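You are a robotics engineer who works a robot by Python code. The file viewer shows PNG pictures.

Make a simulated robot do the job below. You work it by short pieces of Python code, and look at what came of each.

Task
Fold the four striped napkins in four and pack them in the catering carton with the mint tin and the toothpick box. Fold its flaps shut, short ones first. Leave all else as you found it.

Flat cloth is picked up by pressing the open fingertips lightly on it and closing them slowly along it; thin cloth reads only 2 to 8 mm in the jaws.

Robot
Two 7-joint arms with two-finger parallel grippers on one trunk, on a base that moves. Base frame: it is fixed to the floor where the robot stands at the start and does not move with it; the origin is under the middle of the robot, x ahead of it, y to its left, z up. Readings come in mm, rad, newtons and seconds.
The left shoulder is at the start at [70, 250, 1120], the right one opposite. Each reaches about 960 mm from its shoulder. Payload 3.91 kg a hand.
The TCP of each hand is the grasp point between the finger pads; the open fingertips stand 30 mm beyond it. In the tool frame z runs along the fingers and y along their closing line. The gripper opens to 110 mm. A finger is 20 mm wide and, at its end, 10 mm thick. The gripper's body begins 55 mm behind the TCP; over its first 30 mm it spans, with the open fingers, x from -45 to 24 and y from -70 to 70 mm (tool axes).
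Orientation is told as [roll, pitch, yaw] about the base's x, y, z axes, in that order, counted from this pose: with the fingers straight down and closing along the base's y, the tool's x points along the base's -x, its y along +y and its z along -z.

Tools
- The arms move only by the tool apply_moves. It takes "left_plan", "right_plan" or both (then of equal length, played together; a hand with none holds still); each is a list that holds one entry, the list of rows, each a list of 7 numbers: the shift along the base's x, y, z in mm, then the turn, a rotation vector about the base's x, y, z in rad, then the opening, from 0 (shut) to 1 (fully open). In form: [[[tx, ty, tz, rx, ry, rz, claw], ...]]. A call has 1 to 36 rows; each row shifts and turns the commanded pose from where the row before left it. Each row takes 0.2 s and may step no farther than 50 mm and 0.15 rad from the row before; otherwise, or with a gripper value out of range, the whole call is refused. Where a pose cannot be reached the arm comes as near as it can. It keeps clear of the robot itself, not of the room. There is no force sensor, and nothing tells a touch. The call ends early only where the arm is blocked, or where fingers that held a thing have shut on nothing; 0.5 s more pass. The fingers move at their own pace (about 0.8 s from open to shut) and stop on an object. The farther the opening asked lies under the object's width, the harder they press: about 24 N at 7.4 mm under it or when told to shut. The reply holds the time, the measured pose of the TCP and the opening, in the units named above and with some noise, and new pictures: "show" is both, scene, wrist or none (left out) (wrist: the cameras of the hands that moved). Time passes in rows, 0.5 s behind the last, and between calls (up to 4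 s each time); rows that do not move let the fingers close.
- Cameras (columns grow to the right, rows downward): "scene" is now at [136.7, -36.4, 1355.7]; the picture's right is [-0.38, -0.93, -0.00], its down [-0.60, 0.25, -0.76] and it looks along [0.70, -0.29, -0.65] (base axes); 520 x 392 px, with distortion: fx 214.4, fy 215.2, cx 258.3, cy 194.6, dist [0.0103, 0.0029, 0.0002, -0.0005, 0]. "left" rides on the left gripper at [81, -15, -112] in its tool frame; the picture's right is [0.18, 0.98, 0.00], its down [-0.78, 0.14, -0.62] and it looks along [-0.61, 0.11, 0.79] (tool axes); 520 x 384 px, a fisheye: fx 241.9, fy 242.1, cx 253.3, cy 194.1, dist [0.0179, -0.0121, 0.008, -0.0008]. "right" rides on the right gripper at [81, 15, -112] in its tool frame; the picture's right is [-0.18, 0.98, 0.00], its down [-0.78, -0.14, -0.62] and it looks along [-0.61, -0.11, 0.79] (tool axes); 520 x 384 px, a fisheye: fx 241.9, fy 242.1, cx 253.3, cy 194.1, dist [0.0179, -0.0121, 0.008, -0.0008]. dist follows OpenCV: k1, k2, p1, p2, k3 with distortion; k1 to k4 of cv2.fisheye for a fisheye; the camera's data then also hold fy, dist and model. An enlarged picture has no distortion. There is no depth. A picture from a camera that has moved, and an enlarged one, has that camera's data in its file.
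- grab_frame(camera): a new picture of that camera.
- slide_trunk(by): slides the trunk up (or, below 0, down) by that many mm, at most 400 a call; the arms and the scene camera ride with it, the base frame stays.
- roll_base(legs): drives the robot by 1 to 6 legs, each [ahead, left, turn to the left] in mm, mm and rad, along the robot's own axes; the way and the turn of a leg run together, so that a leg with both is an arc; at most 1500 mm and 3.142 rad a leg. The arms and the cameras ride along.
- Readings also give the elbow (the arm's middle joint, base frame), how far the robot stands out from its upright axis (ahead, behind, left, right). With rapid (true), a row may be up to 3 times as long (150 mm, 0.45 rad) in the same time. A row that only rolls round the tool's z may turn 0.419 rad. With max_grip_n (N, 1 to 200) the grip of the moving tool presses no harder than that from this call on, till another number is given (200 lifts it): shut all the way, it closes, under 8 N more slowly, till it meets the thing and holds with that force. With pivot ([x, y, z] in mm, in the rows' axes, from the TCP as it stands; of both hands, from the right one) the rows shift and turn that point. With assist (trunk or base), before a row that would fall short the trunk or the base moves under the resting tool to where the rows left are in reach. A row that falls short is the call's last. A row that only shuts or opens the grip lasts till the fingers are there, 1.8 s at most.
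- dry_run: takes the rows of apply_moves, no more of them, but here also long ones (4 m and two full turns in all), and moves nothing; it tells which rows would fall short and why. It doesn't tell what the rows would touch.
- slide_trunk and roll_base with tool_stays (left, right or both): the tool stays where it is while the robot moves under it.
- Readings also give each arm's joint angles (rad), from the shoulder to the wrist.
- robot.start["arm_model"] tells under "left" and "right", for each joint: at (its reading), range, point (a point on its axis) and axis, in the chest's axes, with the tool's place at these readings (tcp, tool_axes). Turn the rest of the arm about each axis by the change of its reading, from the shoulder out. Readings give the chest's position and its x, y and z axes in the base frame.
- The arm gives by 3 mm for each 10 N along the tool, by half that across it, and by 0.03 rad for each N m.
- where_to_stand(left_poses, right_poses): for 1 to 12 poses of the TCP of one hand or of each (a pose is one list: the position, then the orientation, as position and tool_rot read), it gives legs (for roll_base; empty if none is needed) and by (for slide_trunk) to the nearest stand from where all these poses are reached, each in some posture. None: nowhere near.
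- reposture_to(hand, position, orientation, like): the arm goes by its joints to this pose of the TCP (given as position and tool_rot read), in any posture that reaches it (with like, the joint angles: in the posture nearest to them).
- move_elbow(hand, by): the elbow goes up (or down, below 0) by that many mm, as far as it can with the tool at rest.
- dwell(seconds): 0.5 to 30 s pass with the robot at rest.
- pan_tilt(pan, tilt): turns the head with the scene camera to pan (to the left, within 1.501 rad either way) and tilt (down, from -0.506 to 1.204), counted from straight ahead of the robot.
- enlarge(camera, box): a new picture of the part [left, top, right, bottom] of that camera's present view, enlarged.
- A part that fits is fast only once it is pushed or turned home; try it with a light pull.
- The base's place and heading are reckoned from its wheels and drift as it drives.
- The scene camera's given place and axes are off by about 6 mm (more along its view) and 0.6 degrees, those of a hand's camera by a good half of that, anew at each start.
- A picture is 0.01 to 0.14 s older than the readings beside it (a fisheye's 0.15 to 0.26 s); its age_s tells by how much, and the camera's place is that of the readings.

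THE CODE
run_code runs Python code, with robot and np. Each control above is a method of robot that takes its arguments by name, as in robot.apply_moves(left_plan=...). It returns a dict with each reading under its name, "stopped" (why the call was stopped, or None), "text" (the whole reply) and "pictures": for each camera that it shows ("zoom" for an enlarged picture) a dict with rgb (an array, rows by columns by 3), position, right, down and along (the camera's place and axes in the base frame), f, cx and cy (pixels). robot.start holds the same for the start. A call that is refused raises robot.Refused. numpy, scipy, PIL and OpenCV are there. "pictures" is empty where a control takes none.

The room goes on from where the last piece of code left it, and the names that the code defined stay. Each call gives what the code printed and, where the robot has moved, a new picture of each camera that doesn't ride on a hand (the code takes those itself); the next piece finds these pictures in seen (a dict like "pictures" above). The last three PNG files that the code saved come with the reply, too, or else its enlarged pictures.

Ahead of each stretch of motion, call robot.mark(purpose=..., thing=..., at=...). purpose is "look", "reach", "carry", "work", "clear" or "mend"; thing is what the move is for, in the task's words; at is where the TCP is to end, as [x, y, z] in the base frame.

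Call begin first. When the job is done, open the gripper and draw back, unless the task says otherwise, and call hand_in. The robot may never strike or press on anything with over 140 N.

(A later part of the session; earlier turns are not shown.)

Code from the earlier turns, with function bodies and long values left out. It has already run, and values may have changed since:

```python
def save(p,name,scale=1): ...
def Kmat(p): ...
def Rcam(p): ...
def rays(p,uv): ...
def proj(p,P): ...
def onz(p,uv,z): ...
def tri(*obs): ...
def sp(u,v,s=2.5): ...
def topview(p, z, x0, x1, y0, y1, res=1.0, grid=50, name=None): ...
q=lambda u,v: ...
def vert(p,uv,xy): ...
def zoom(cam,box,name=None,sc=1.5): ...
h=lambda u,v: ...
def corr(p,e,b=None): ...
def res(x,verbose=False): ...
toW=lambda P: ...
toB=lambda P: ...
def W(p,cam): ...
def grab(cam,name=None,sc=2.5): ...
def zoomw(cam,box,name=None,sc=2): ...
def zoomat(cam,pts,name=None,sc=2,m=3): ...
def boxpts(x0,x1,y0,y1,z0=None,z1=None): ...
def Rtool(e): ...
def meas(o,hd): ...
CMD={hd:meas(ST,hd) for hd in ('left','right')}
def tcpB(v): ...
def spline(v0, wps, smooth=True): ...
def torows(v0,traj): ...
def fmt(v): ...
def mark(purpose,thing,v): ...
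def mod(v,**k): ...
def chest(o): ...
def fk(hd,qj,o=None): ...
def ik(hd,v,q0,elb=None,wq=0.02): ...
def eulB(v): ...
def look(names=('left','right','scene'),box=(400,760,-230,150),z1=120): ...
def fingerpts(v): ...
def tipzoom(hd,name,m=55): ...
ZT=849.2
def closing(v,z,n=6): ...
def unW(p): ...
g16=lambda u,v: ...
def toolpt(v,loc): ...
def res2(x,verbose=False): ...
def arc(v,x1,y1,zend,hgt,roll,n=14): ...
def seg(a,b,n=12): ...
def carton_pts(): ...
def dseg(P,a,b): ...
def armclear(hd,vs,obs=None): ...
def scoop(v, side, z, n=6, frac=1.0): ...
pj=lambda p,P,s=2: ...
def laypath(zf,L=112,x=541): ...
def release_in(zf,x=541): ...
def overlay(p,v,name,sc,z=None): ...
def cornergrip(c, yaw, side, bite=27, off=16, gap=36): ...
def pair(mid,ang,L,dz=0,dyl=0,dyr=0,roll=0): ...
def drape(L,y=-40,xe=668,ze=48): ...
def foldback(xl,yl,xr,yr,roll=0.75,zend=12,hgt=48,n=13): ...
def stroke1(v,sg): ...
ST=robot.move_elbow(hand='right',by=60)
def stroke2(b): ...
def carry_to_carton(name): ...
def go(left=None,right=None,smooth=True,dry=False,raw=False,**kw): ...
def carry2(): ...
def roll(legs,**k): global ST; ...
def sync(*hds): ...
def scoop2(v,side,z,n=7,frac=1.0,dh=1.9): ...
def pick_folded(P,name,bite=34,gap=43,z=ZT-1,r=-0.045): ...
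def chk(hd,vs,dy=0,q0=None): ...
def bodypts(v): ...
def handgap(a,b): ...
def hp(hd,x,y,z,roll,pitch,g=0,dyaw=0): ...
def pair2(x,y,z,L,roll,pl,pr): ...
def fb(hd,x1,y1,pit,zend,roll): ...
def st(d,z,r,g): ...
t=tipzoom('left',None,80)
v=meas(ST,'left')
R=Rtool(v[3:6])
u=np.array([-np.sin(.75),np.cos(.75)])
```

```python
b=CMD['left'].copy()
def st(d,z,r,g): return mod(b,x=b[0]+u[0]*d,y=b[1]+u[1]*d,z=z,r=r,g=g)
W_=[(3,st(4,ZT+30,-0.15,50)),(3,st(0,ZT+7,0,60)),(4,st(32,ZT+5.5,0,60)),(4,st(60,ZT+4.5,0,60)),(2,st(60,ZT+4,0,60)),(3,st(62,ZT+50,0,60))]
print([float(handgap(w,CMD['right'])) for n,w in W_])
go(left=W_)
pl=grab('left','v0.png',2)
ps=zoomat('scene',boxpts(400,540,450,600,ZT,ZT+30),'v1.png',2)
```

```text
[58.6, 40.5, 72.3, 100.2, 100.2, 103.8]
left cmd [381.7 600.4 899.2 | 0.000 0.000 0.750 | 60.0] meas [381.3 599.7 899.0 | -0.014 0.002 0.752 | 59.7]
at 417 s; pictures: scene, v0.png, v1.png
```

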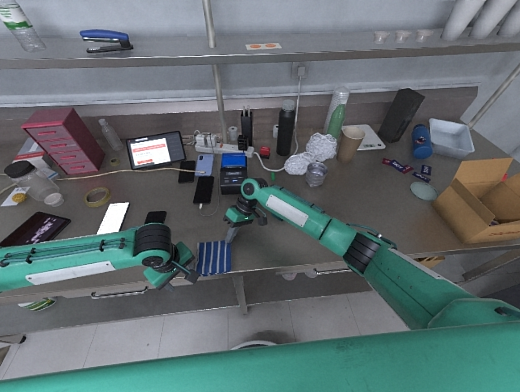

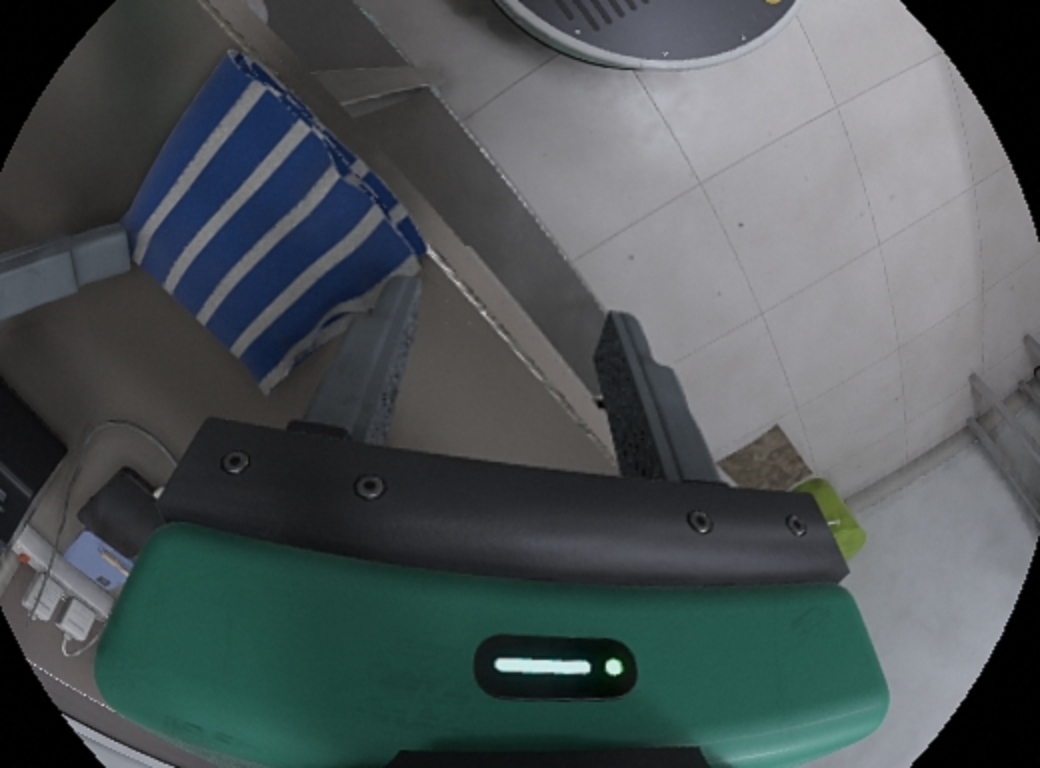

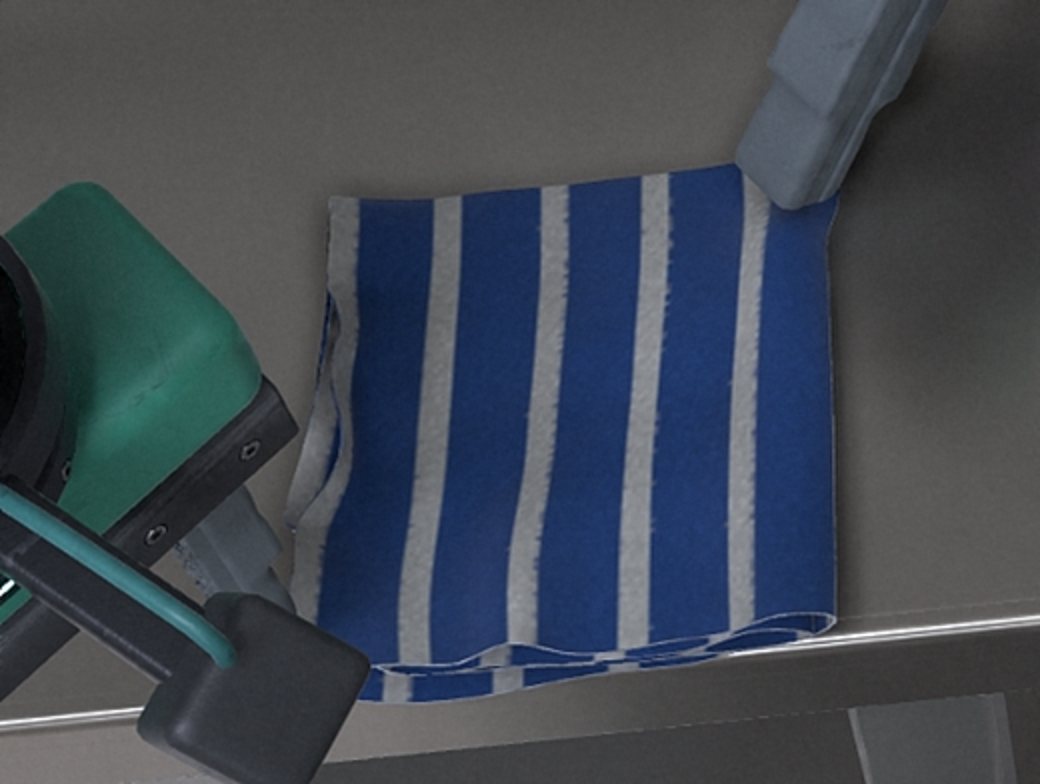

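```python
Z2=zoomw('left',[140,70,230,170],'v0.png',2)
P=onz(ps,[h(830,235),h(833,430),h(837,622)],ZT+4); print(P)
print(onz(pl,[h(125,212),h(180,125),h(231,50)],ZT+4))
p=grab('right','v1.png',2)
print(onz(ps,[h(328,197),h(290,525),h(400,703)],ZT+4))
```

```text
[[503.4 461.4 853.2]
 [454.3 461.2 853.2]
 [409.8 460.8 853.2]]
[[507.3 457.  853.2]
 [450.7 457.2 853.2]
 [410.7 454.7 853.2]]
[[524.7 581.4 853.2]
 [443.2 582.4 853.2]
 [400.8 554.9 853.2]]
at 417 s; pictures: v0.png, v1.png
```

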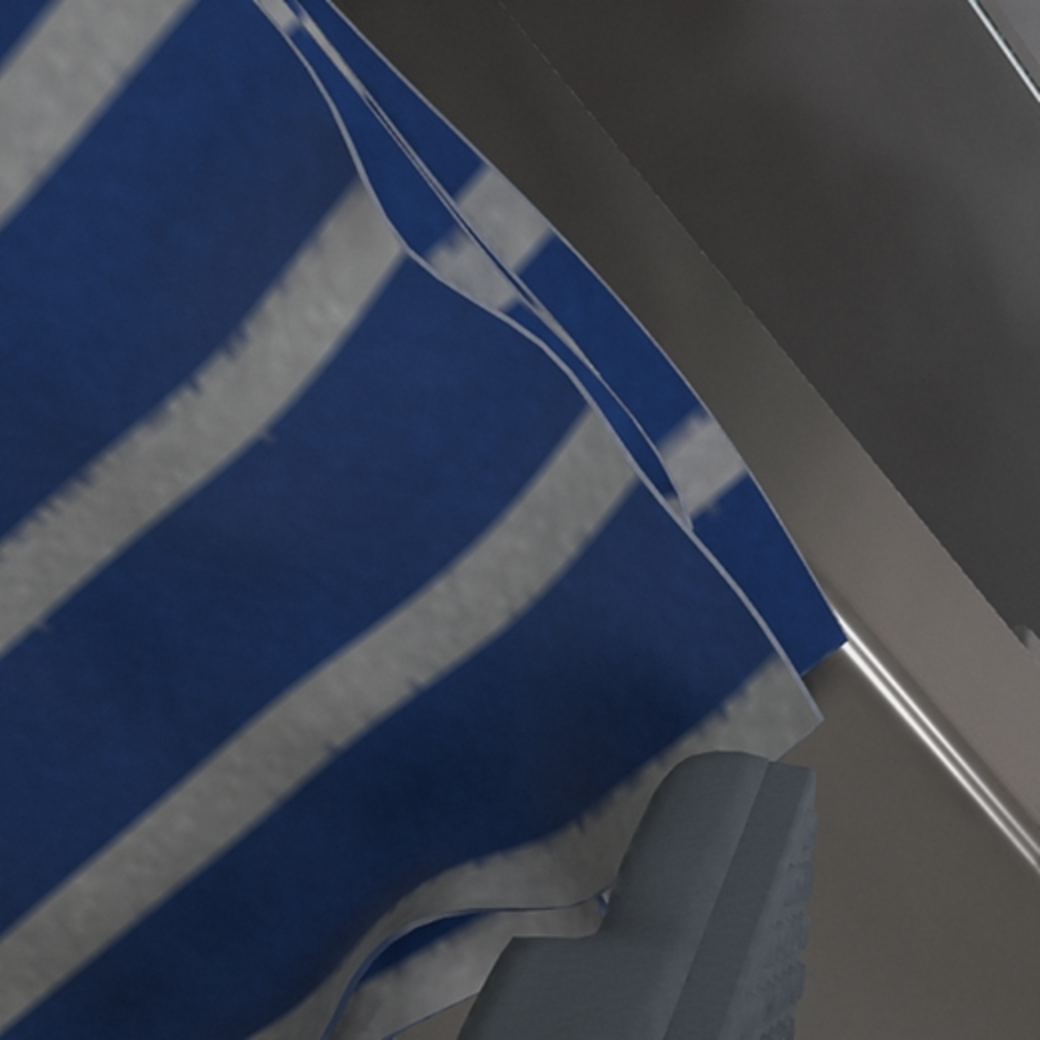

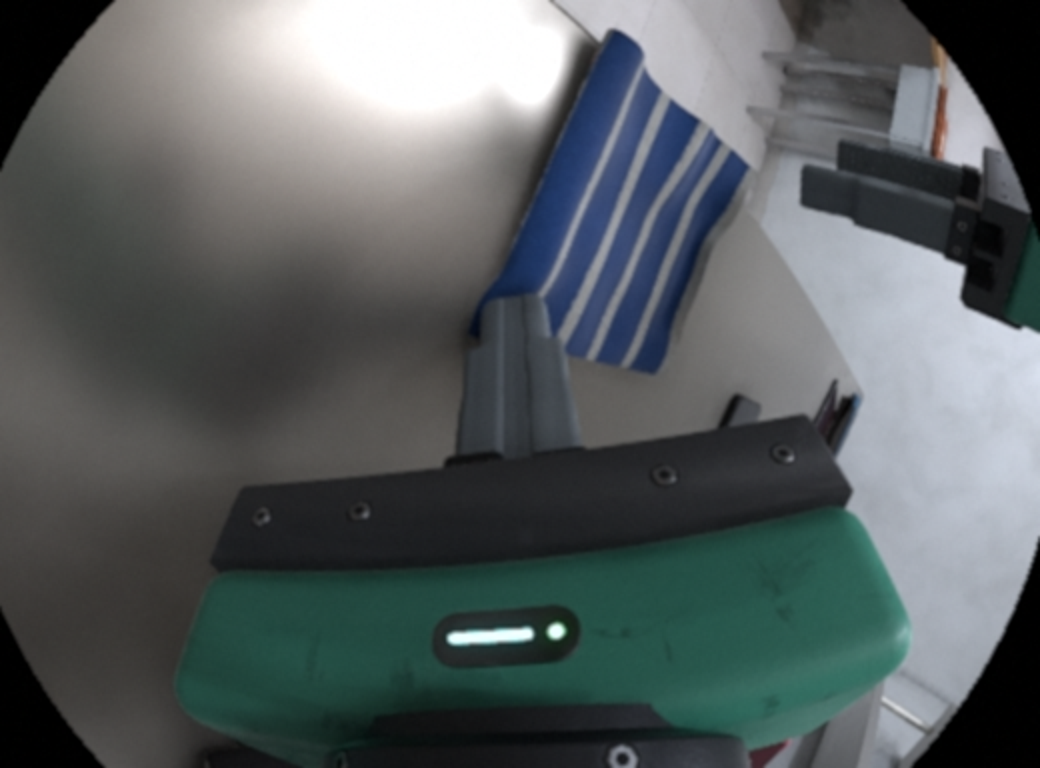

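```python
gN=np.array([467,458.5+34-21.5,ZT-0.7,0.052,0,0.0,43])
gT=np.array([624.5,257,ZT+5,0,0,-0.75,68])
WR=[(3,mod(CMD['right'],dx=10,dy=-25,z=ZT+40,r=0.55,g=10)),(6,[590,320,925,0.15,0,-0.1,55]),(5,mod(gT,z=ZT+62))]
WL=[(4,[400,575,905,0,0,0.55,52]),(6,mod(gN,dx=-8,dy=22,z=ZT+48,w=0.1)),(4,mod(gN,z=ZT+24))]
A=spline(CMD['left'],WL,True); B=spline(CMD['right'],WR,True); print([float(handgap(a,b)) for a,b in zip(A,B)])
mark('reach','blue napkin',gN)
go(left=WL,right=WR)
pl=grab('left'); overlay(pl,gN,'v0.png',2,ZT+3)
p=grab('right'); overlay(p,gT,'v1.png',2,ZT+10)
```

```text
[100.4, 95.4, 88.9, 87.1, 86.7, 82.4, 74.1, 72.0, 76.7, 89.7, 109.5, 128.3, 140.9, 143.8]
left cmd [467.0 471.0 873.2 | 0.052 0.000 0.000 | 43.0] meas [467.2 470.4 873.2 | 0.046 0.004 0.004 | 43.5]
right cmd [624.5 257.0 911.2 | 0.000 0.000 -0.750 | 68.0] meas [624.1 256.9 913.1 | -0.012 0.002 -0.751 | 69.0]
at 422 s; pictures: scene, v0.png, v1.png
```

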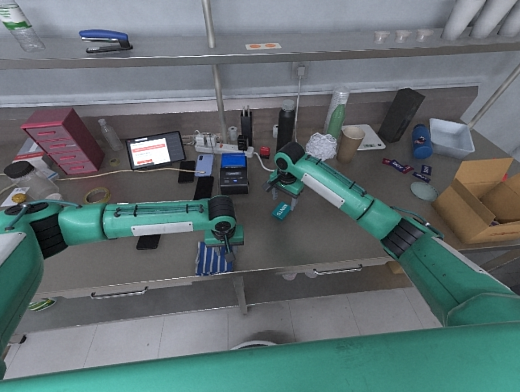

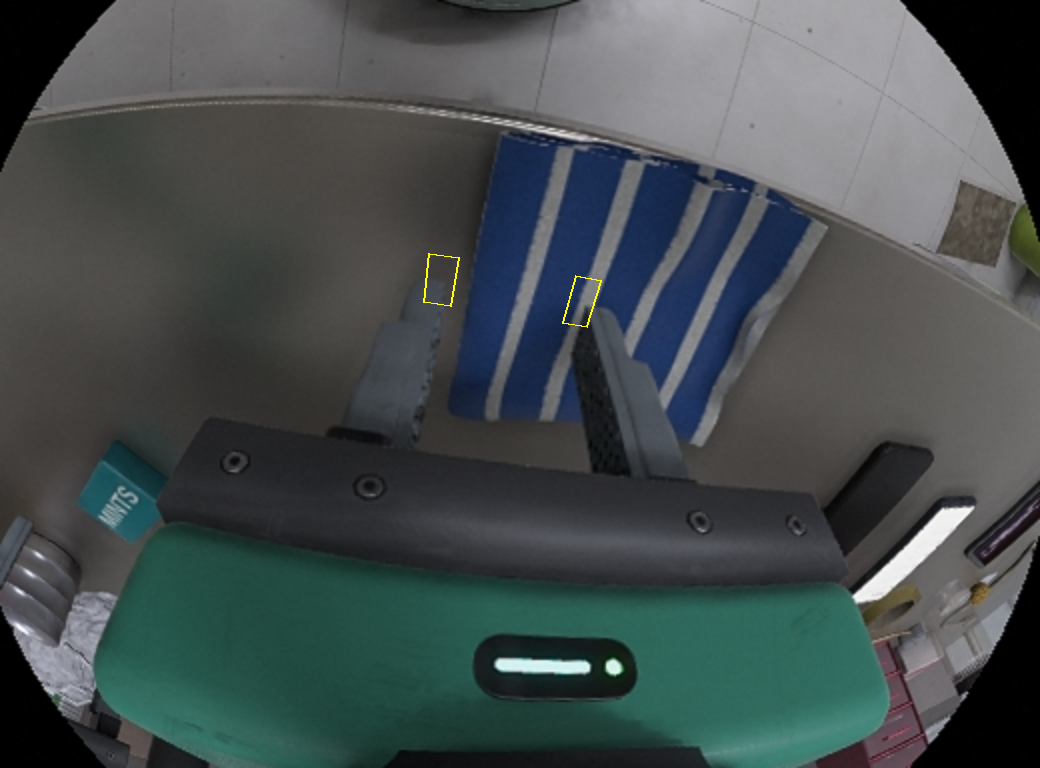

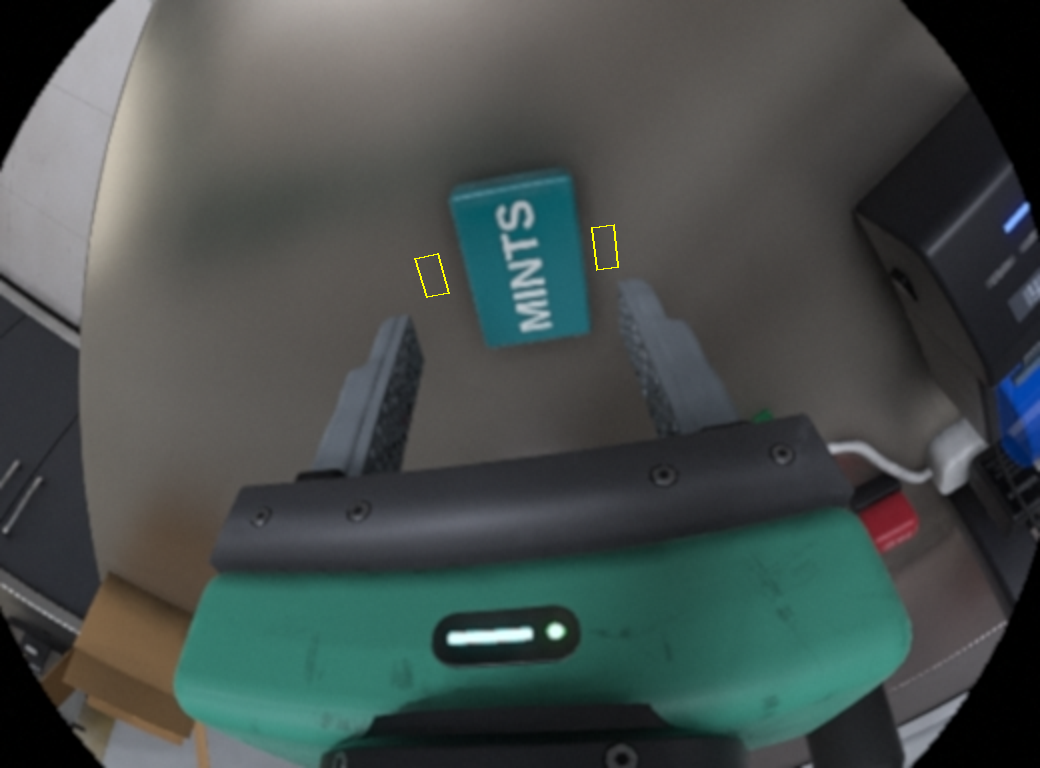

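```python
Tq=onz(p,[h(451,199),h(572,178),h(589,333),h(487,347)],ZT+22); print(Tq,Tq.mean(0))
gT[:2]=Tq.mean(0)[:2]; gT[2]=ZT+3.5; gN[1]-=0.5
mark('reach','blue napkin and mint tin',gN)
go(left=[(3,mod(gN,z=ZT+8)),(2,gN)],right=[(3,mod(gT,z=ZT+22)),(2,gT)])
tipzoom('left','v0.png',70)
S=scoop(gN,-1,gN[2],n=7)
SR=np.array([mod(gT,g=g) for g in list(np.linspace(64,40,6))+[40]*3])
go(left=S,right=SR,raw=True)
tipzoom('left','v1.png',70)
b=CMD['left'].copy()
mark('carry','blue napkin and mint tin',[541,-510,890,0,0,0,0])
go(left=[(3,mod(b,dx=6,dy=8,z=ZT+52,r=0))],right=[(3,mod(CMD['right'],z=ZT+50))])
pl=grab('left','v2.png',2)
```

```text
[[584.3 266.9 871.2]
 [616.6 301.8 871.2]
 [668.2 252.6 871.2]
 [635.8 218.6 871.2]] [626.2 260.  871.2]
left cmd [467.0 470.5 848.5 | 0.052 0.000 0.000 | 43.0] meas [466.4 469.2 849.8 | 0.046 0.002 0.004 | 43.5]
right cmd [626.2 260.0 852.7 | 0.000 0.000 -0.750 | 68.0] meas [625.8 260.3 854.7 | -0.012 0.002 -0.751 | 69.0]
left cmd [467.0 490.0 848.5 | 0.052 0.000 0.000 | 0.0] meas [467.0 488.1 850.3 | 0.044 0.003 -0.003 | 8.7]
right cmd [626.2 260.0 852.7 | 0.000 0.000 -0.750 | 40.0] meas [625.6 260.0 855.2 | -0.009 0.000 -0.751 | 40.0]
left cmd [473.0 498.0 901.2 | 0.000 0.000 0.000 | 0.0] meas [473.4 496.8 901.5 | -0.007 0.002 -0.001 | 3.1]
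right cmd [626.2 260.0 899.2 | 0.000 0.000 -0.750 | 40.0] meas [625.8 260.2 902.0 | -0.009 0.000 -0.751 | 40.0]
at 426 s; pictures: scene, v0.png, v1.png, v2.png
```

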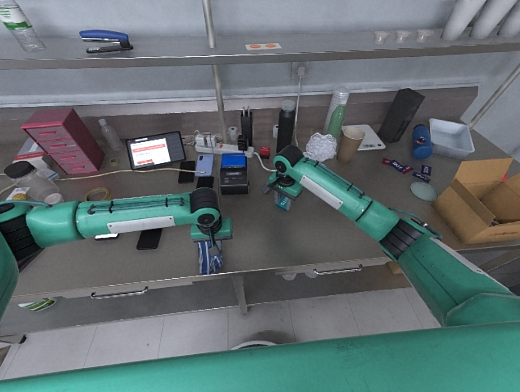

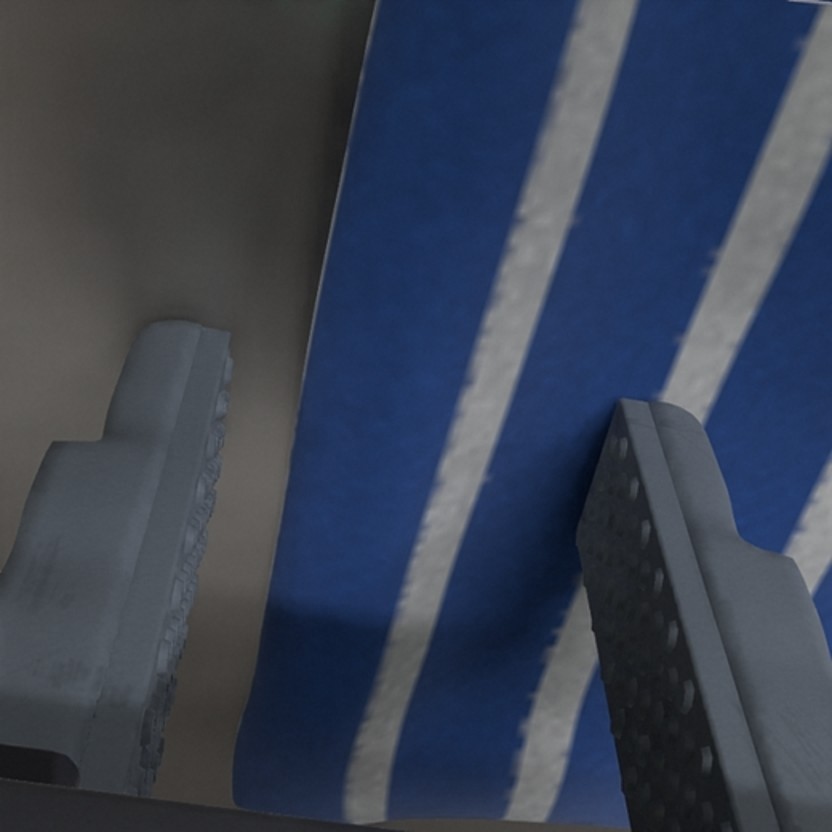

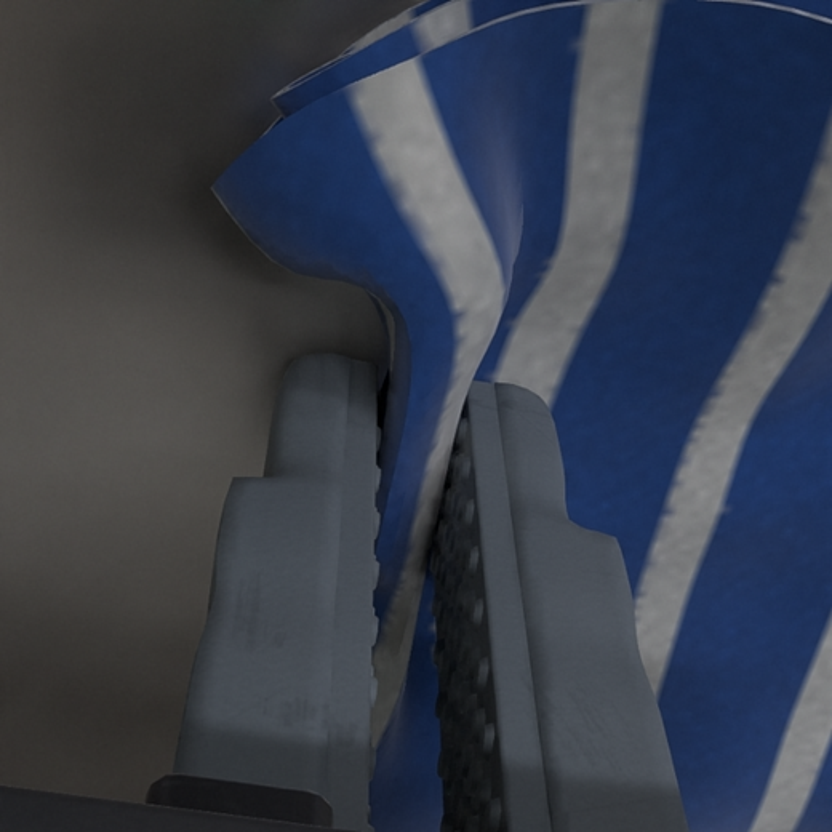

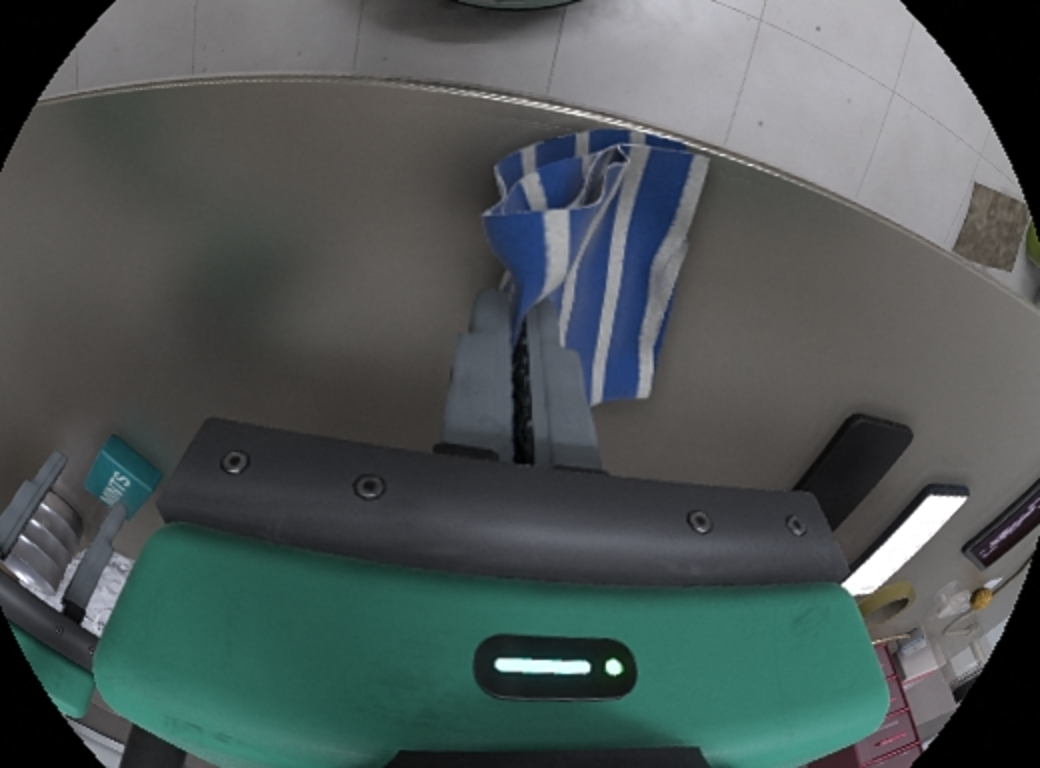

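```python
p=grab('right','v0.png',2)
ps=zoomat('scene',boxpts(570,690,200,330,ZT,ZT+80),'v1.png',2)
zoomw('left',[220,45,340,165],'v2.png',2)
```

```text
at 426 s; pictures: v0.png, v1.png, v2.png
```

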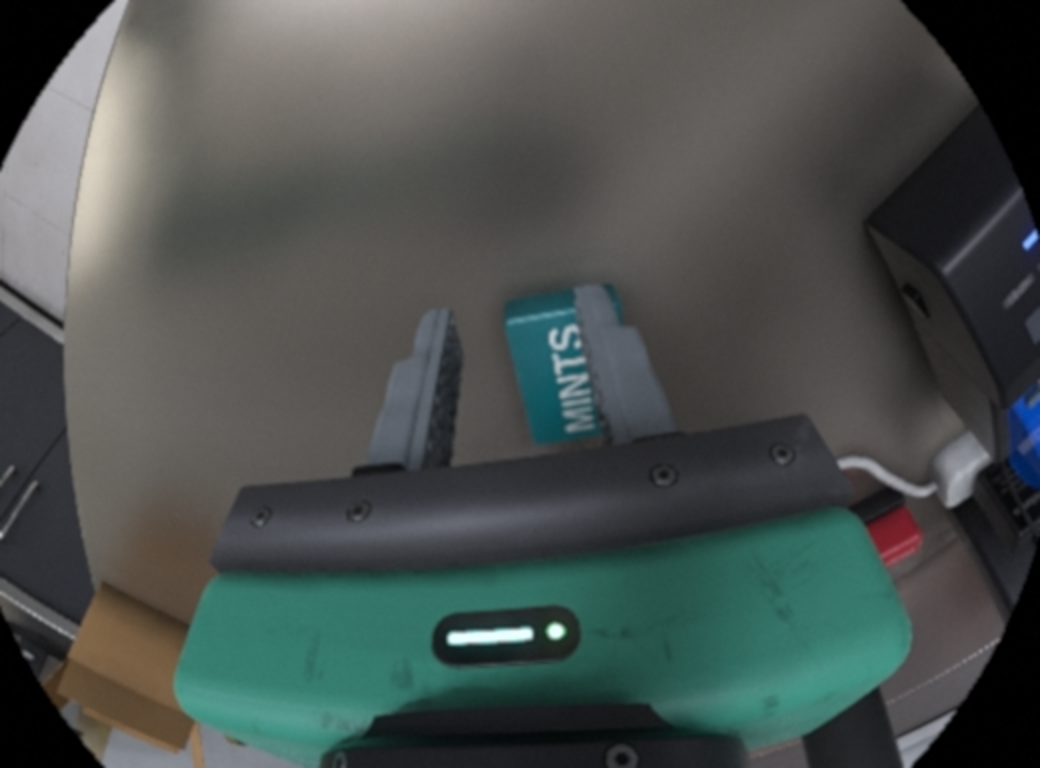

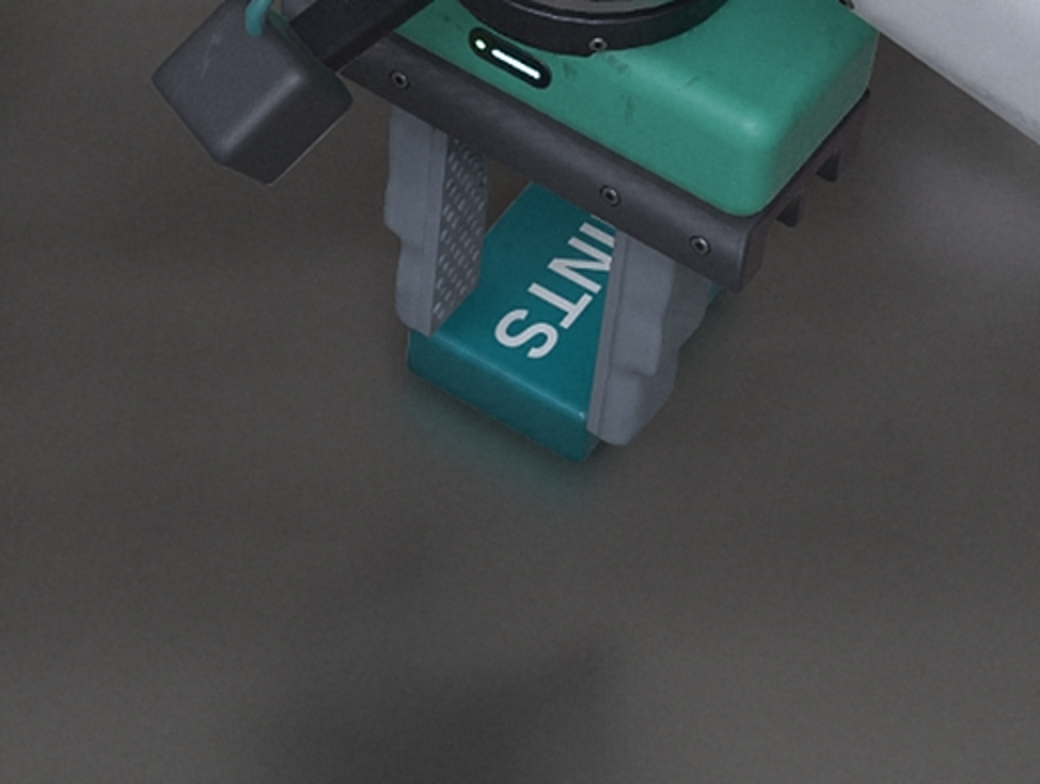

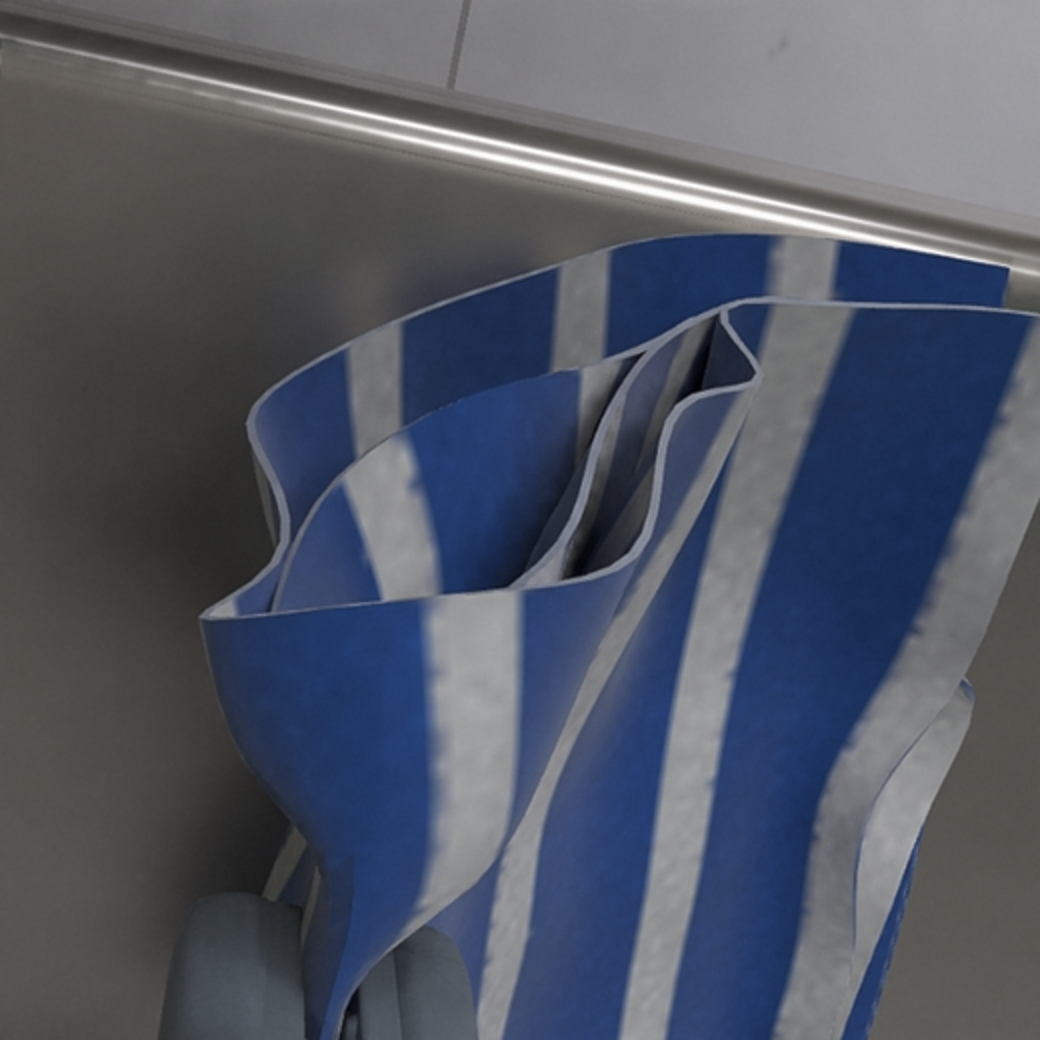

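```python
Tq2=onz(p,[h(507,322),h(535,443)],ZT+22); print(Tq2, onz(p,[h(505,303),h(612,283)],ZT))
print(onz(ps,[h(408,368),h(583,462)],ZT),onz(ps,[h(583,415),h(528,183)],ZT+22))
print(tri((p,h(507,322)),(ps,h(583,415))), tri((p,h(505,303)),(ps,h(583,462))), tri((p,h(612,283)),(ps,h(408,368))))
zr=zoomw('right',[215,125,335,245],'v0.png',2)
zl=zoomw('left',[0,200,100,300],'v1.png',2)
print(ST['text'][:1500])
```

```text
[[633.5 243.1 871.2]
 [686.6 195.1 871.2]] [[634.3 240.3 849.2]
 [666.6 278.  849.2]]
[[666.3 277.5 849.2]
 [634.9 240.6 849.2]] [[632.4 243.2 871.2]
 [703.  244.1 871.2]]
(array([633.9, 242.5, 869.4]), [0.3, 0.3]) (array([633.8, 240.9, 850.6]), [0.0, 0.0]) (array([667.4, 277.4, 847.6]), [0.2, 0.2])
time: 426.0
left_position: [496.6, 219.4, 931.5]
left_tool_rot: [-0.007, 0.002, 0.122]
left_finger_gap: 3.1
left_joint angles: [1.176, 0.565, -1.648, 1.93, 1.152, -1.419, 1.408]
left_elbow: [372.0, 564.9, 1184.9]
right_position: [677.0, 3.3, 932.0]
right_tool_rot: [-0.009, 0.0, -0.628]
right_finger_gap: 40.0
right_joint angles: [0.822, 0.41, -0.929, 1.487, 0.86, -1.745, 1.536]
right_elbow: [436.1, -276.0, 1074.9]
left joints allow a turn about the tool's z of: [4.538, -2.094]
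right joints allow a turn about the tool's z of: [2.094, -4.712]
trunk travel left (down, up): [-755.0, 185.0]
robot x, y, heading: [40.6, 71.3, 0.12]
stands out: [680.0, 290.0, 520.0, 480.0]
chest position: [44.1, 74.1, 1320.2]
chest axes: [[0.9926, 0.1213, -0.0041], [-0.1213, 0.9926, 0.0], [0.004, 0.0005, 1.0]]
head pan, tilt: [-0.098, 0.85]
at 426 s; pictures: v0.png, v1.png
```

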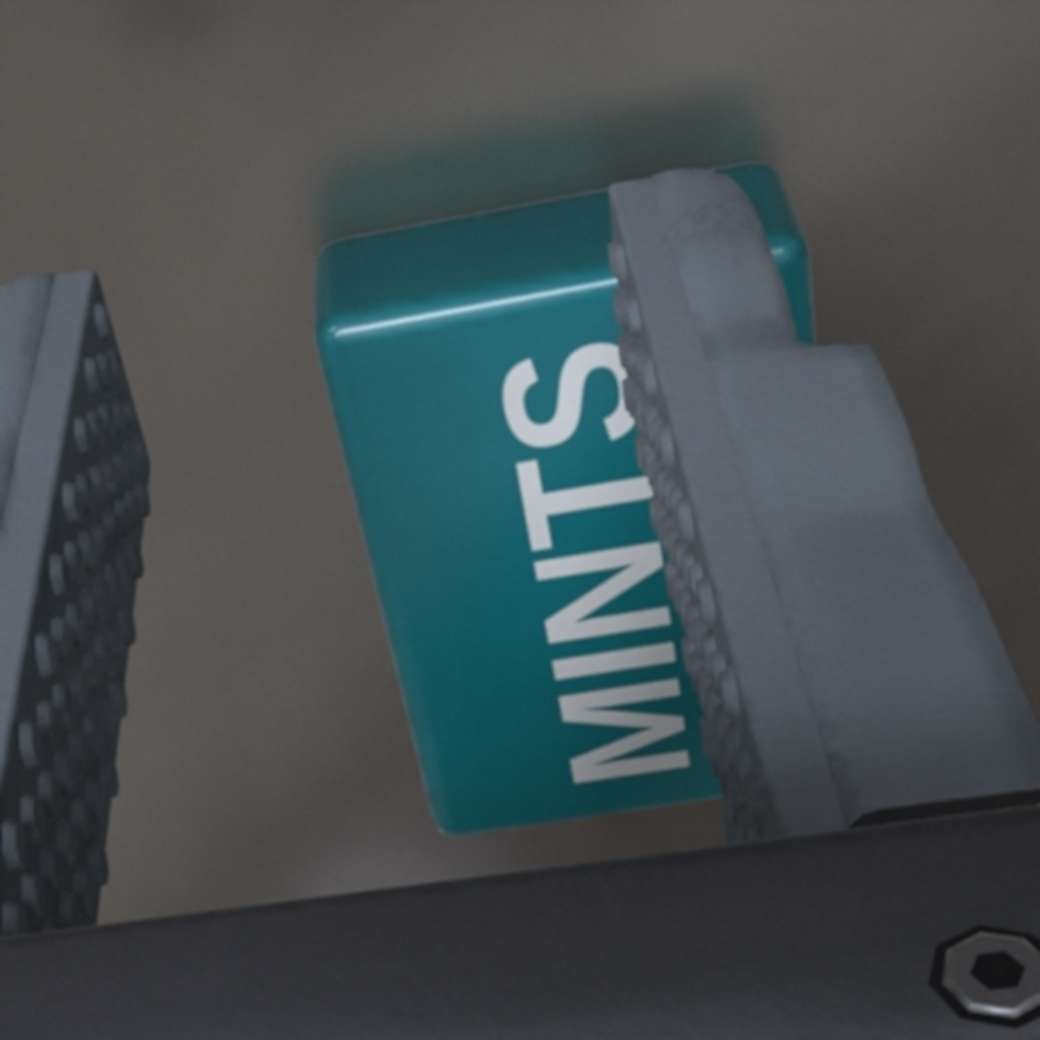

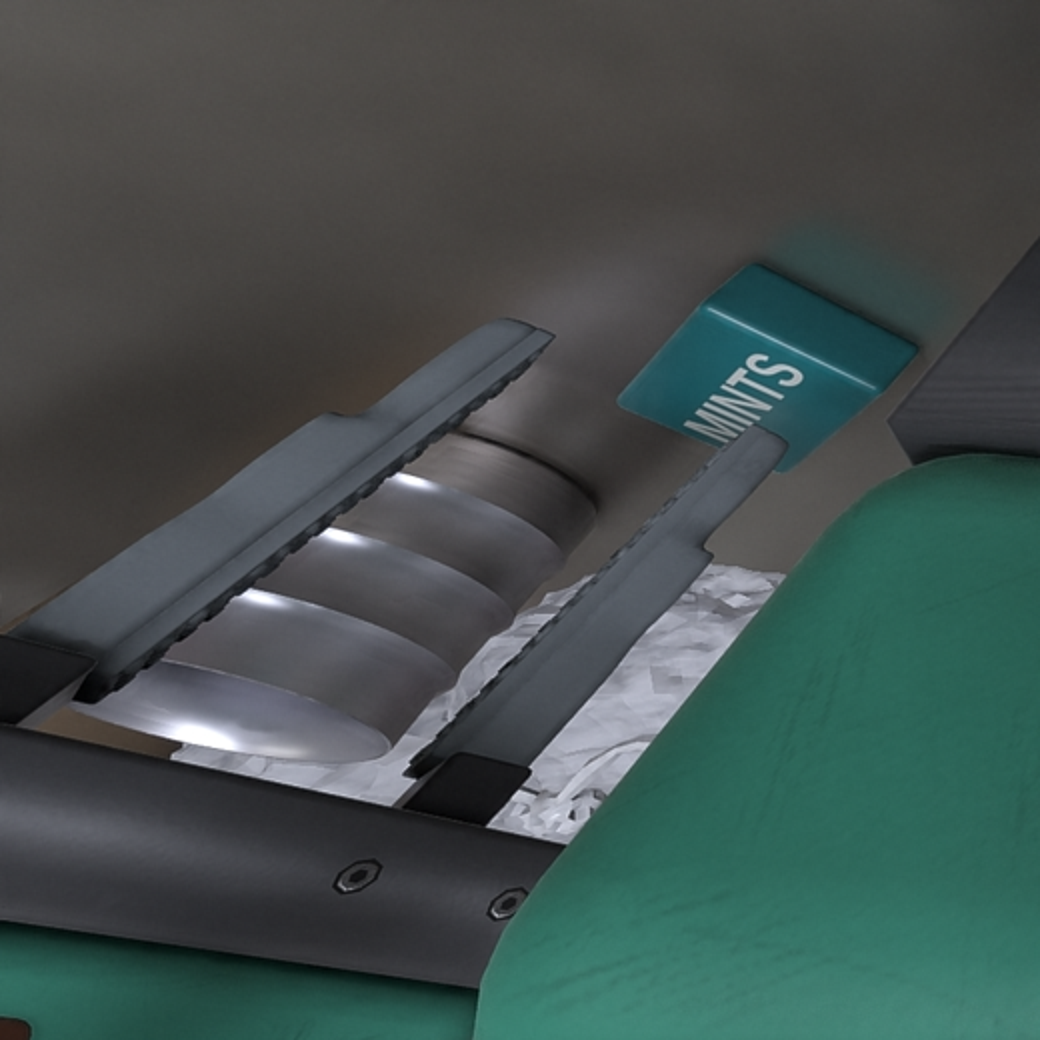

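```python
gT=np.array([677.5,235,ZT+1,0.008,0,-0.735,70])
mark('mend','mint tin',gT)
go(right=[(4,mod(gT,z=ZT+42)),(4,gT)])
p=grab('right','v0.png',2)
tipzoom('right','v1.png',85)
ps=zoomat('scene',boxpts(620,740,180,300,ZT,ZT+60),'v2.png',2)
```

```text
right cmd [677.5 235.0 850.2 | 0.008 0.000 -0.735 | 70.0] meas [677.8 235.2 853.1 | 0.000 -0.002 -0.734 | 70.0]
at 428 s; pictures: scene, v0.png, v1.png, v2.png
```

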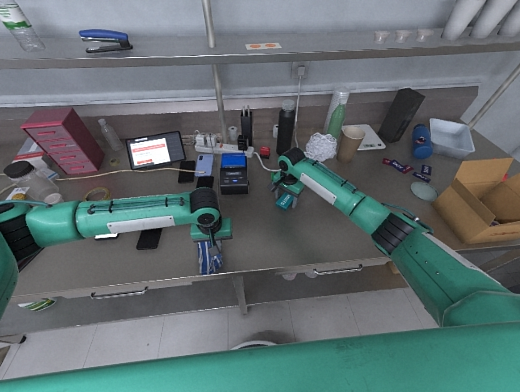

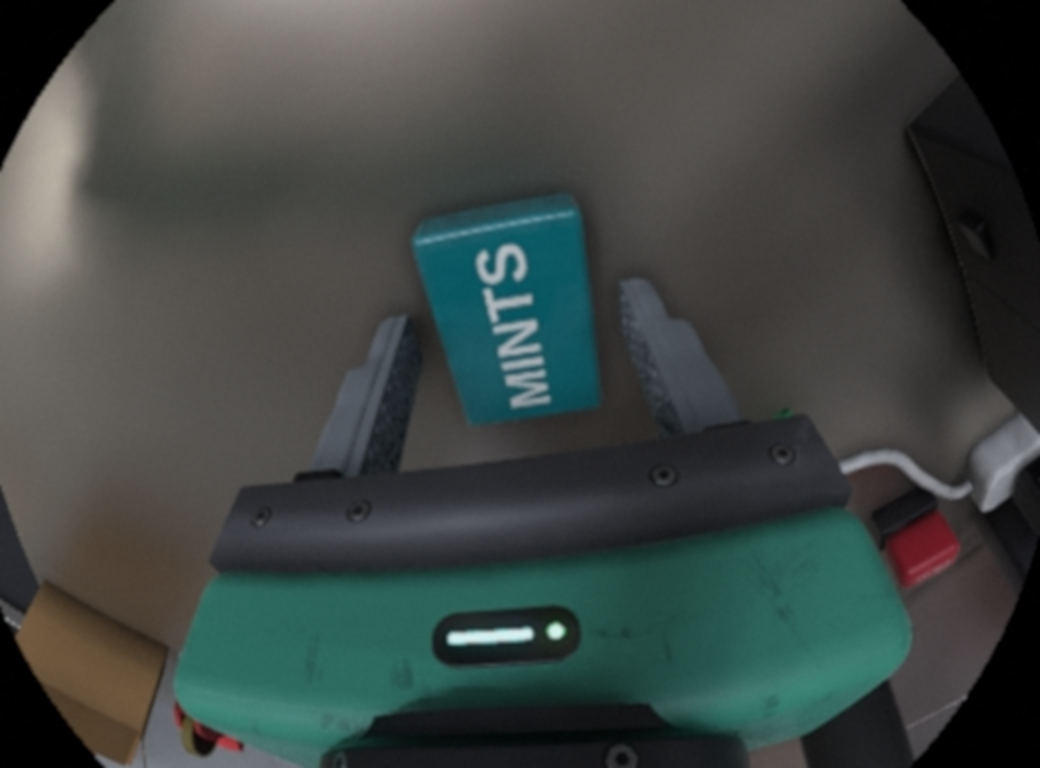

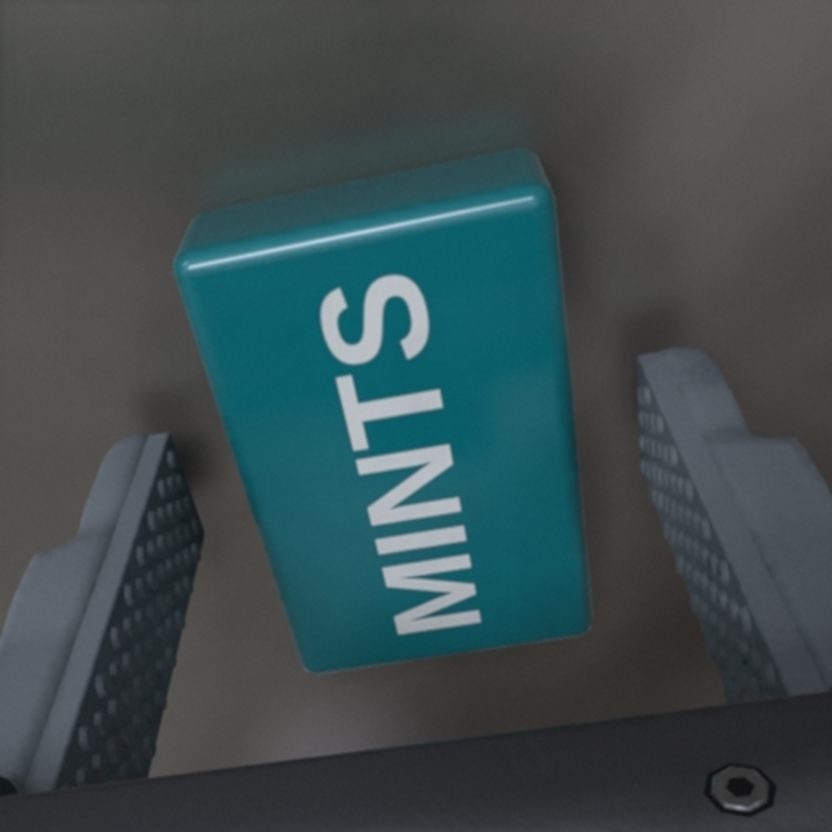

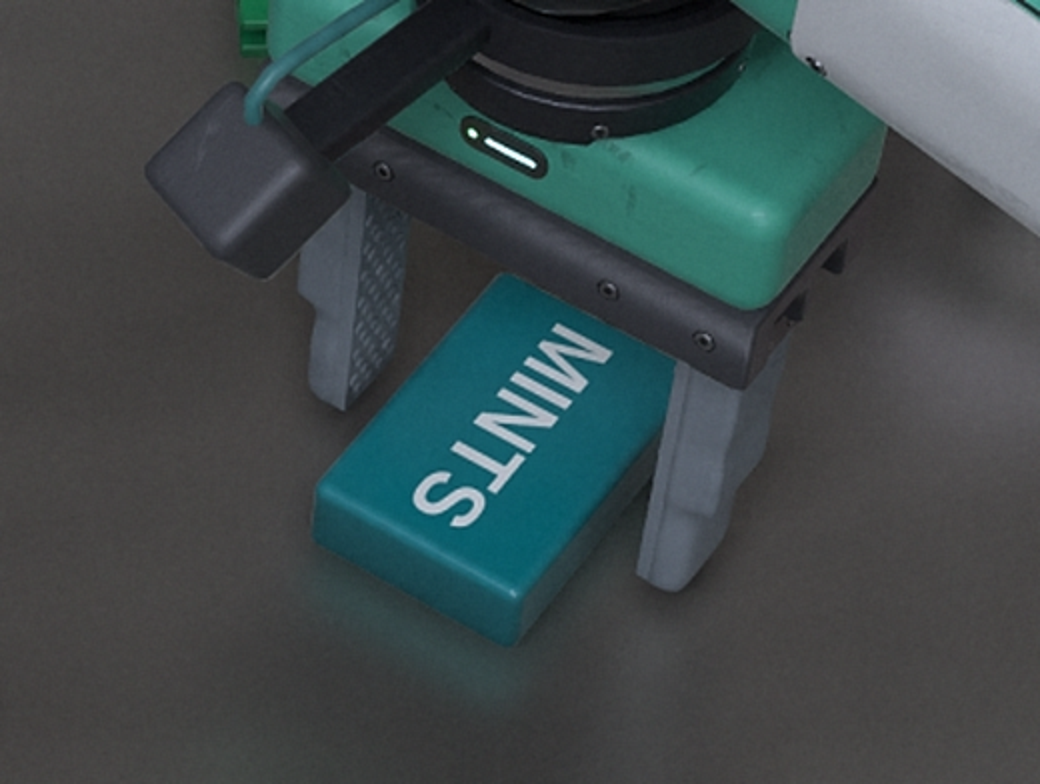

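```python
go(right=np.array([mod(gT,g=g) for g in (60,53,49,46,43,40,40)]),raw=True,max_grip_n=8)
p=grab('right','v0.png',2)
tipzoom('right','v1.png',85)
```

```text
right cmd [677.5 235.0 850.2 | 0.008 0.000 -0.735 | 40.0] meas [677.4 234.7 852.6 | -0.002 0.002 -0.732 | 49.6]
at 430 s; pictures: scene, v0.png, v1.png
```

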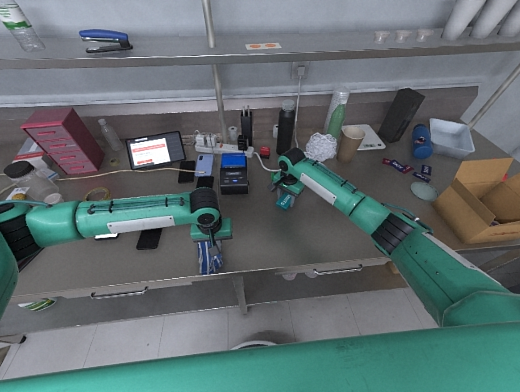

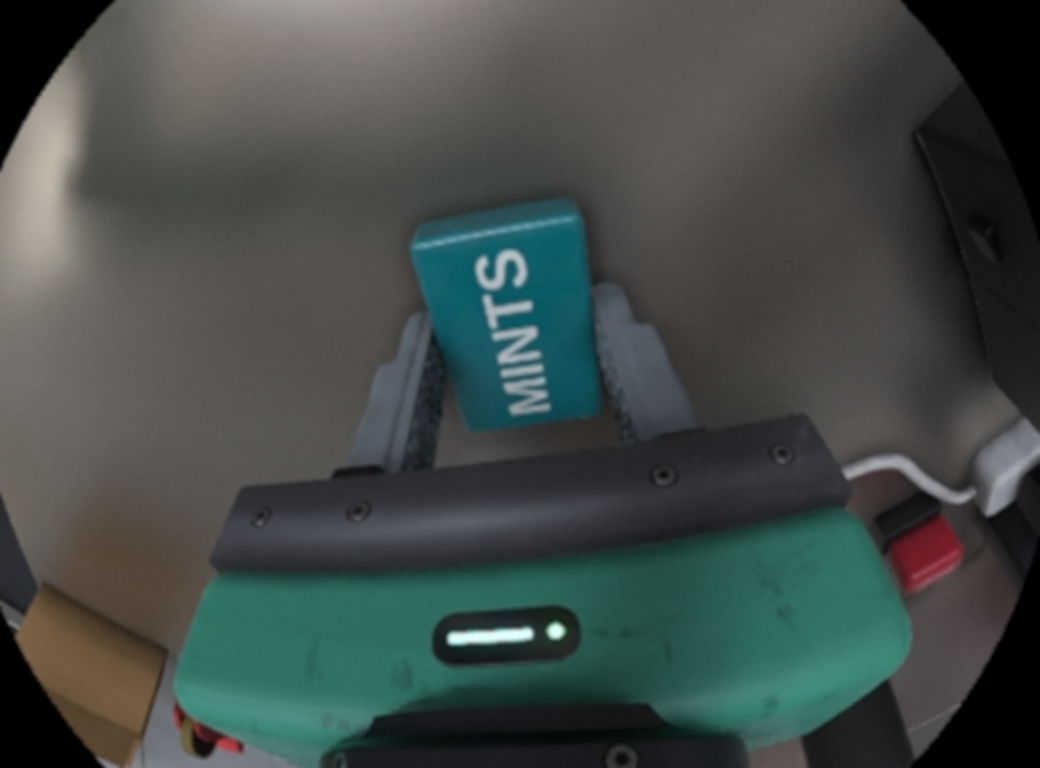

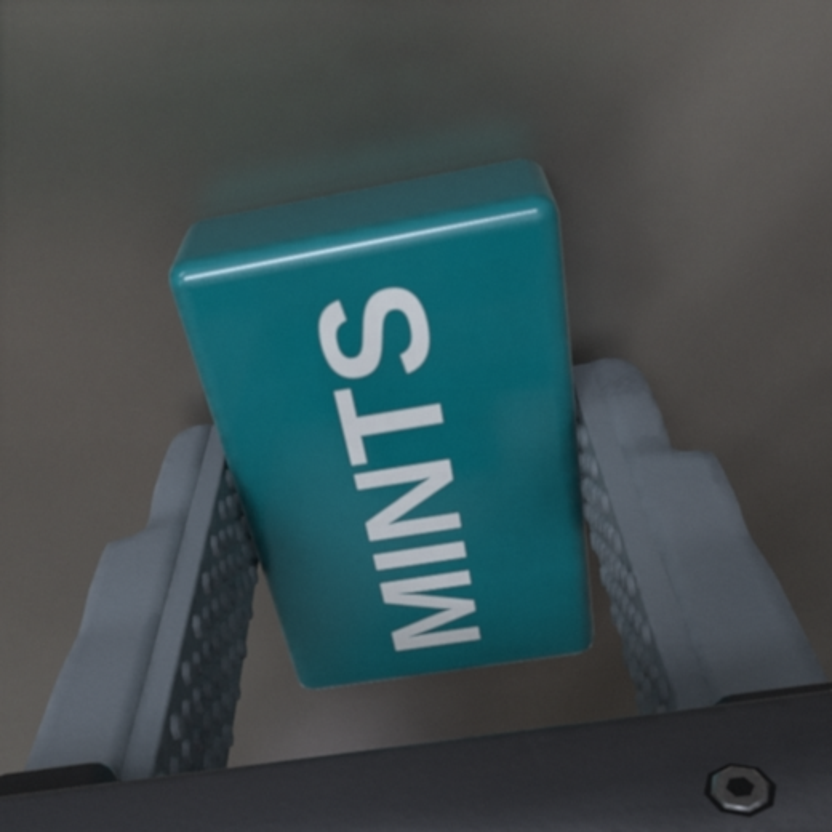

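```python
t0=tipzoom('right',None,85)
mark('carry','blue napkin and mint tin',[541,-510,890,0,0,0,0])
b=CMD['left'].copy()
go(left=[(3,mod(b,dx=4,dy=20,z=ZT+125)),(3,mod(b,dx=10,dy=26,z=ZT+175))],right=[(6,mod(CMD['right'],dx=-40,z=ZT+45,w=-0.55))])
t1=tipzoom('right','v1.png',85)
ps=zoomat('scene',boxpts(400,560,450,600,ZT+40,ZT+200),'v2.png',2)
pl=grab('left','v0.png',2)
```

```text
left cmd [483.0 524.0 1024.2 | 0.000 0.000 0.000 | 0.0] meas [483.1 522.9 1024.5 | -0.005 0.002 0.001 | 3.1]
right cmd [637.5 235.0 894.2 | 0.008 0.000 -0.550 | 40.0] meas [637.1 234.9 897.0 | -0.002 -0.002 -0.547 | 49.6]
at 432 s; pictures: scene, v1.png, v2.png, v0.png
```

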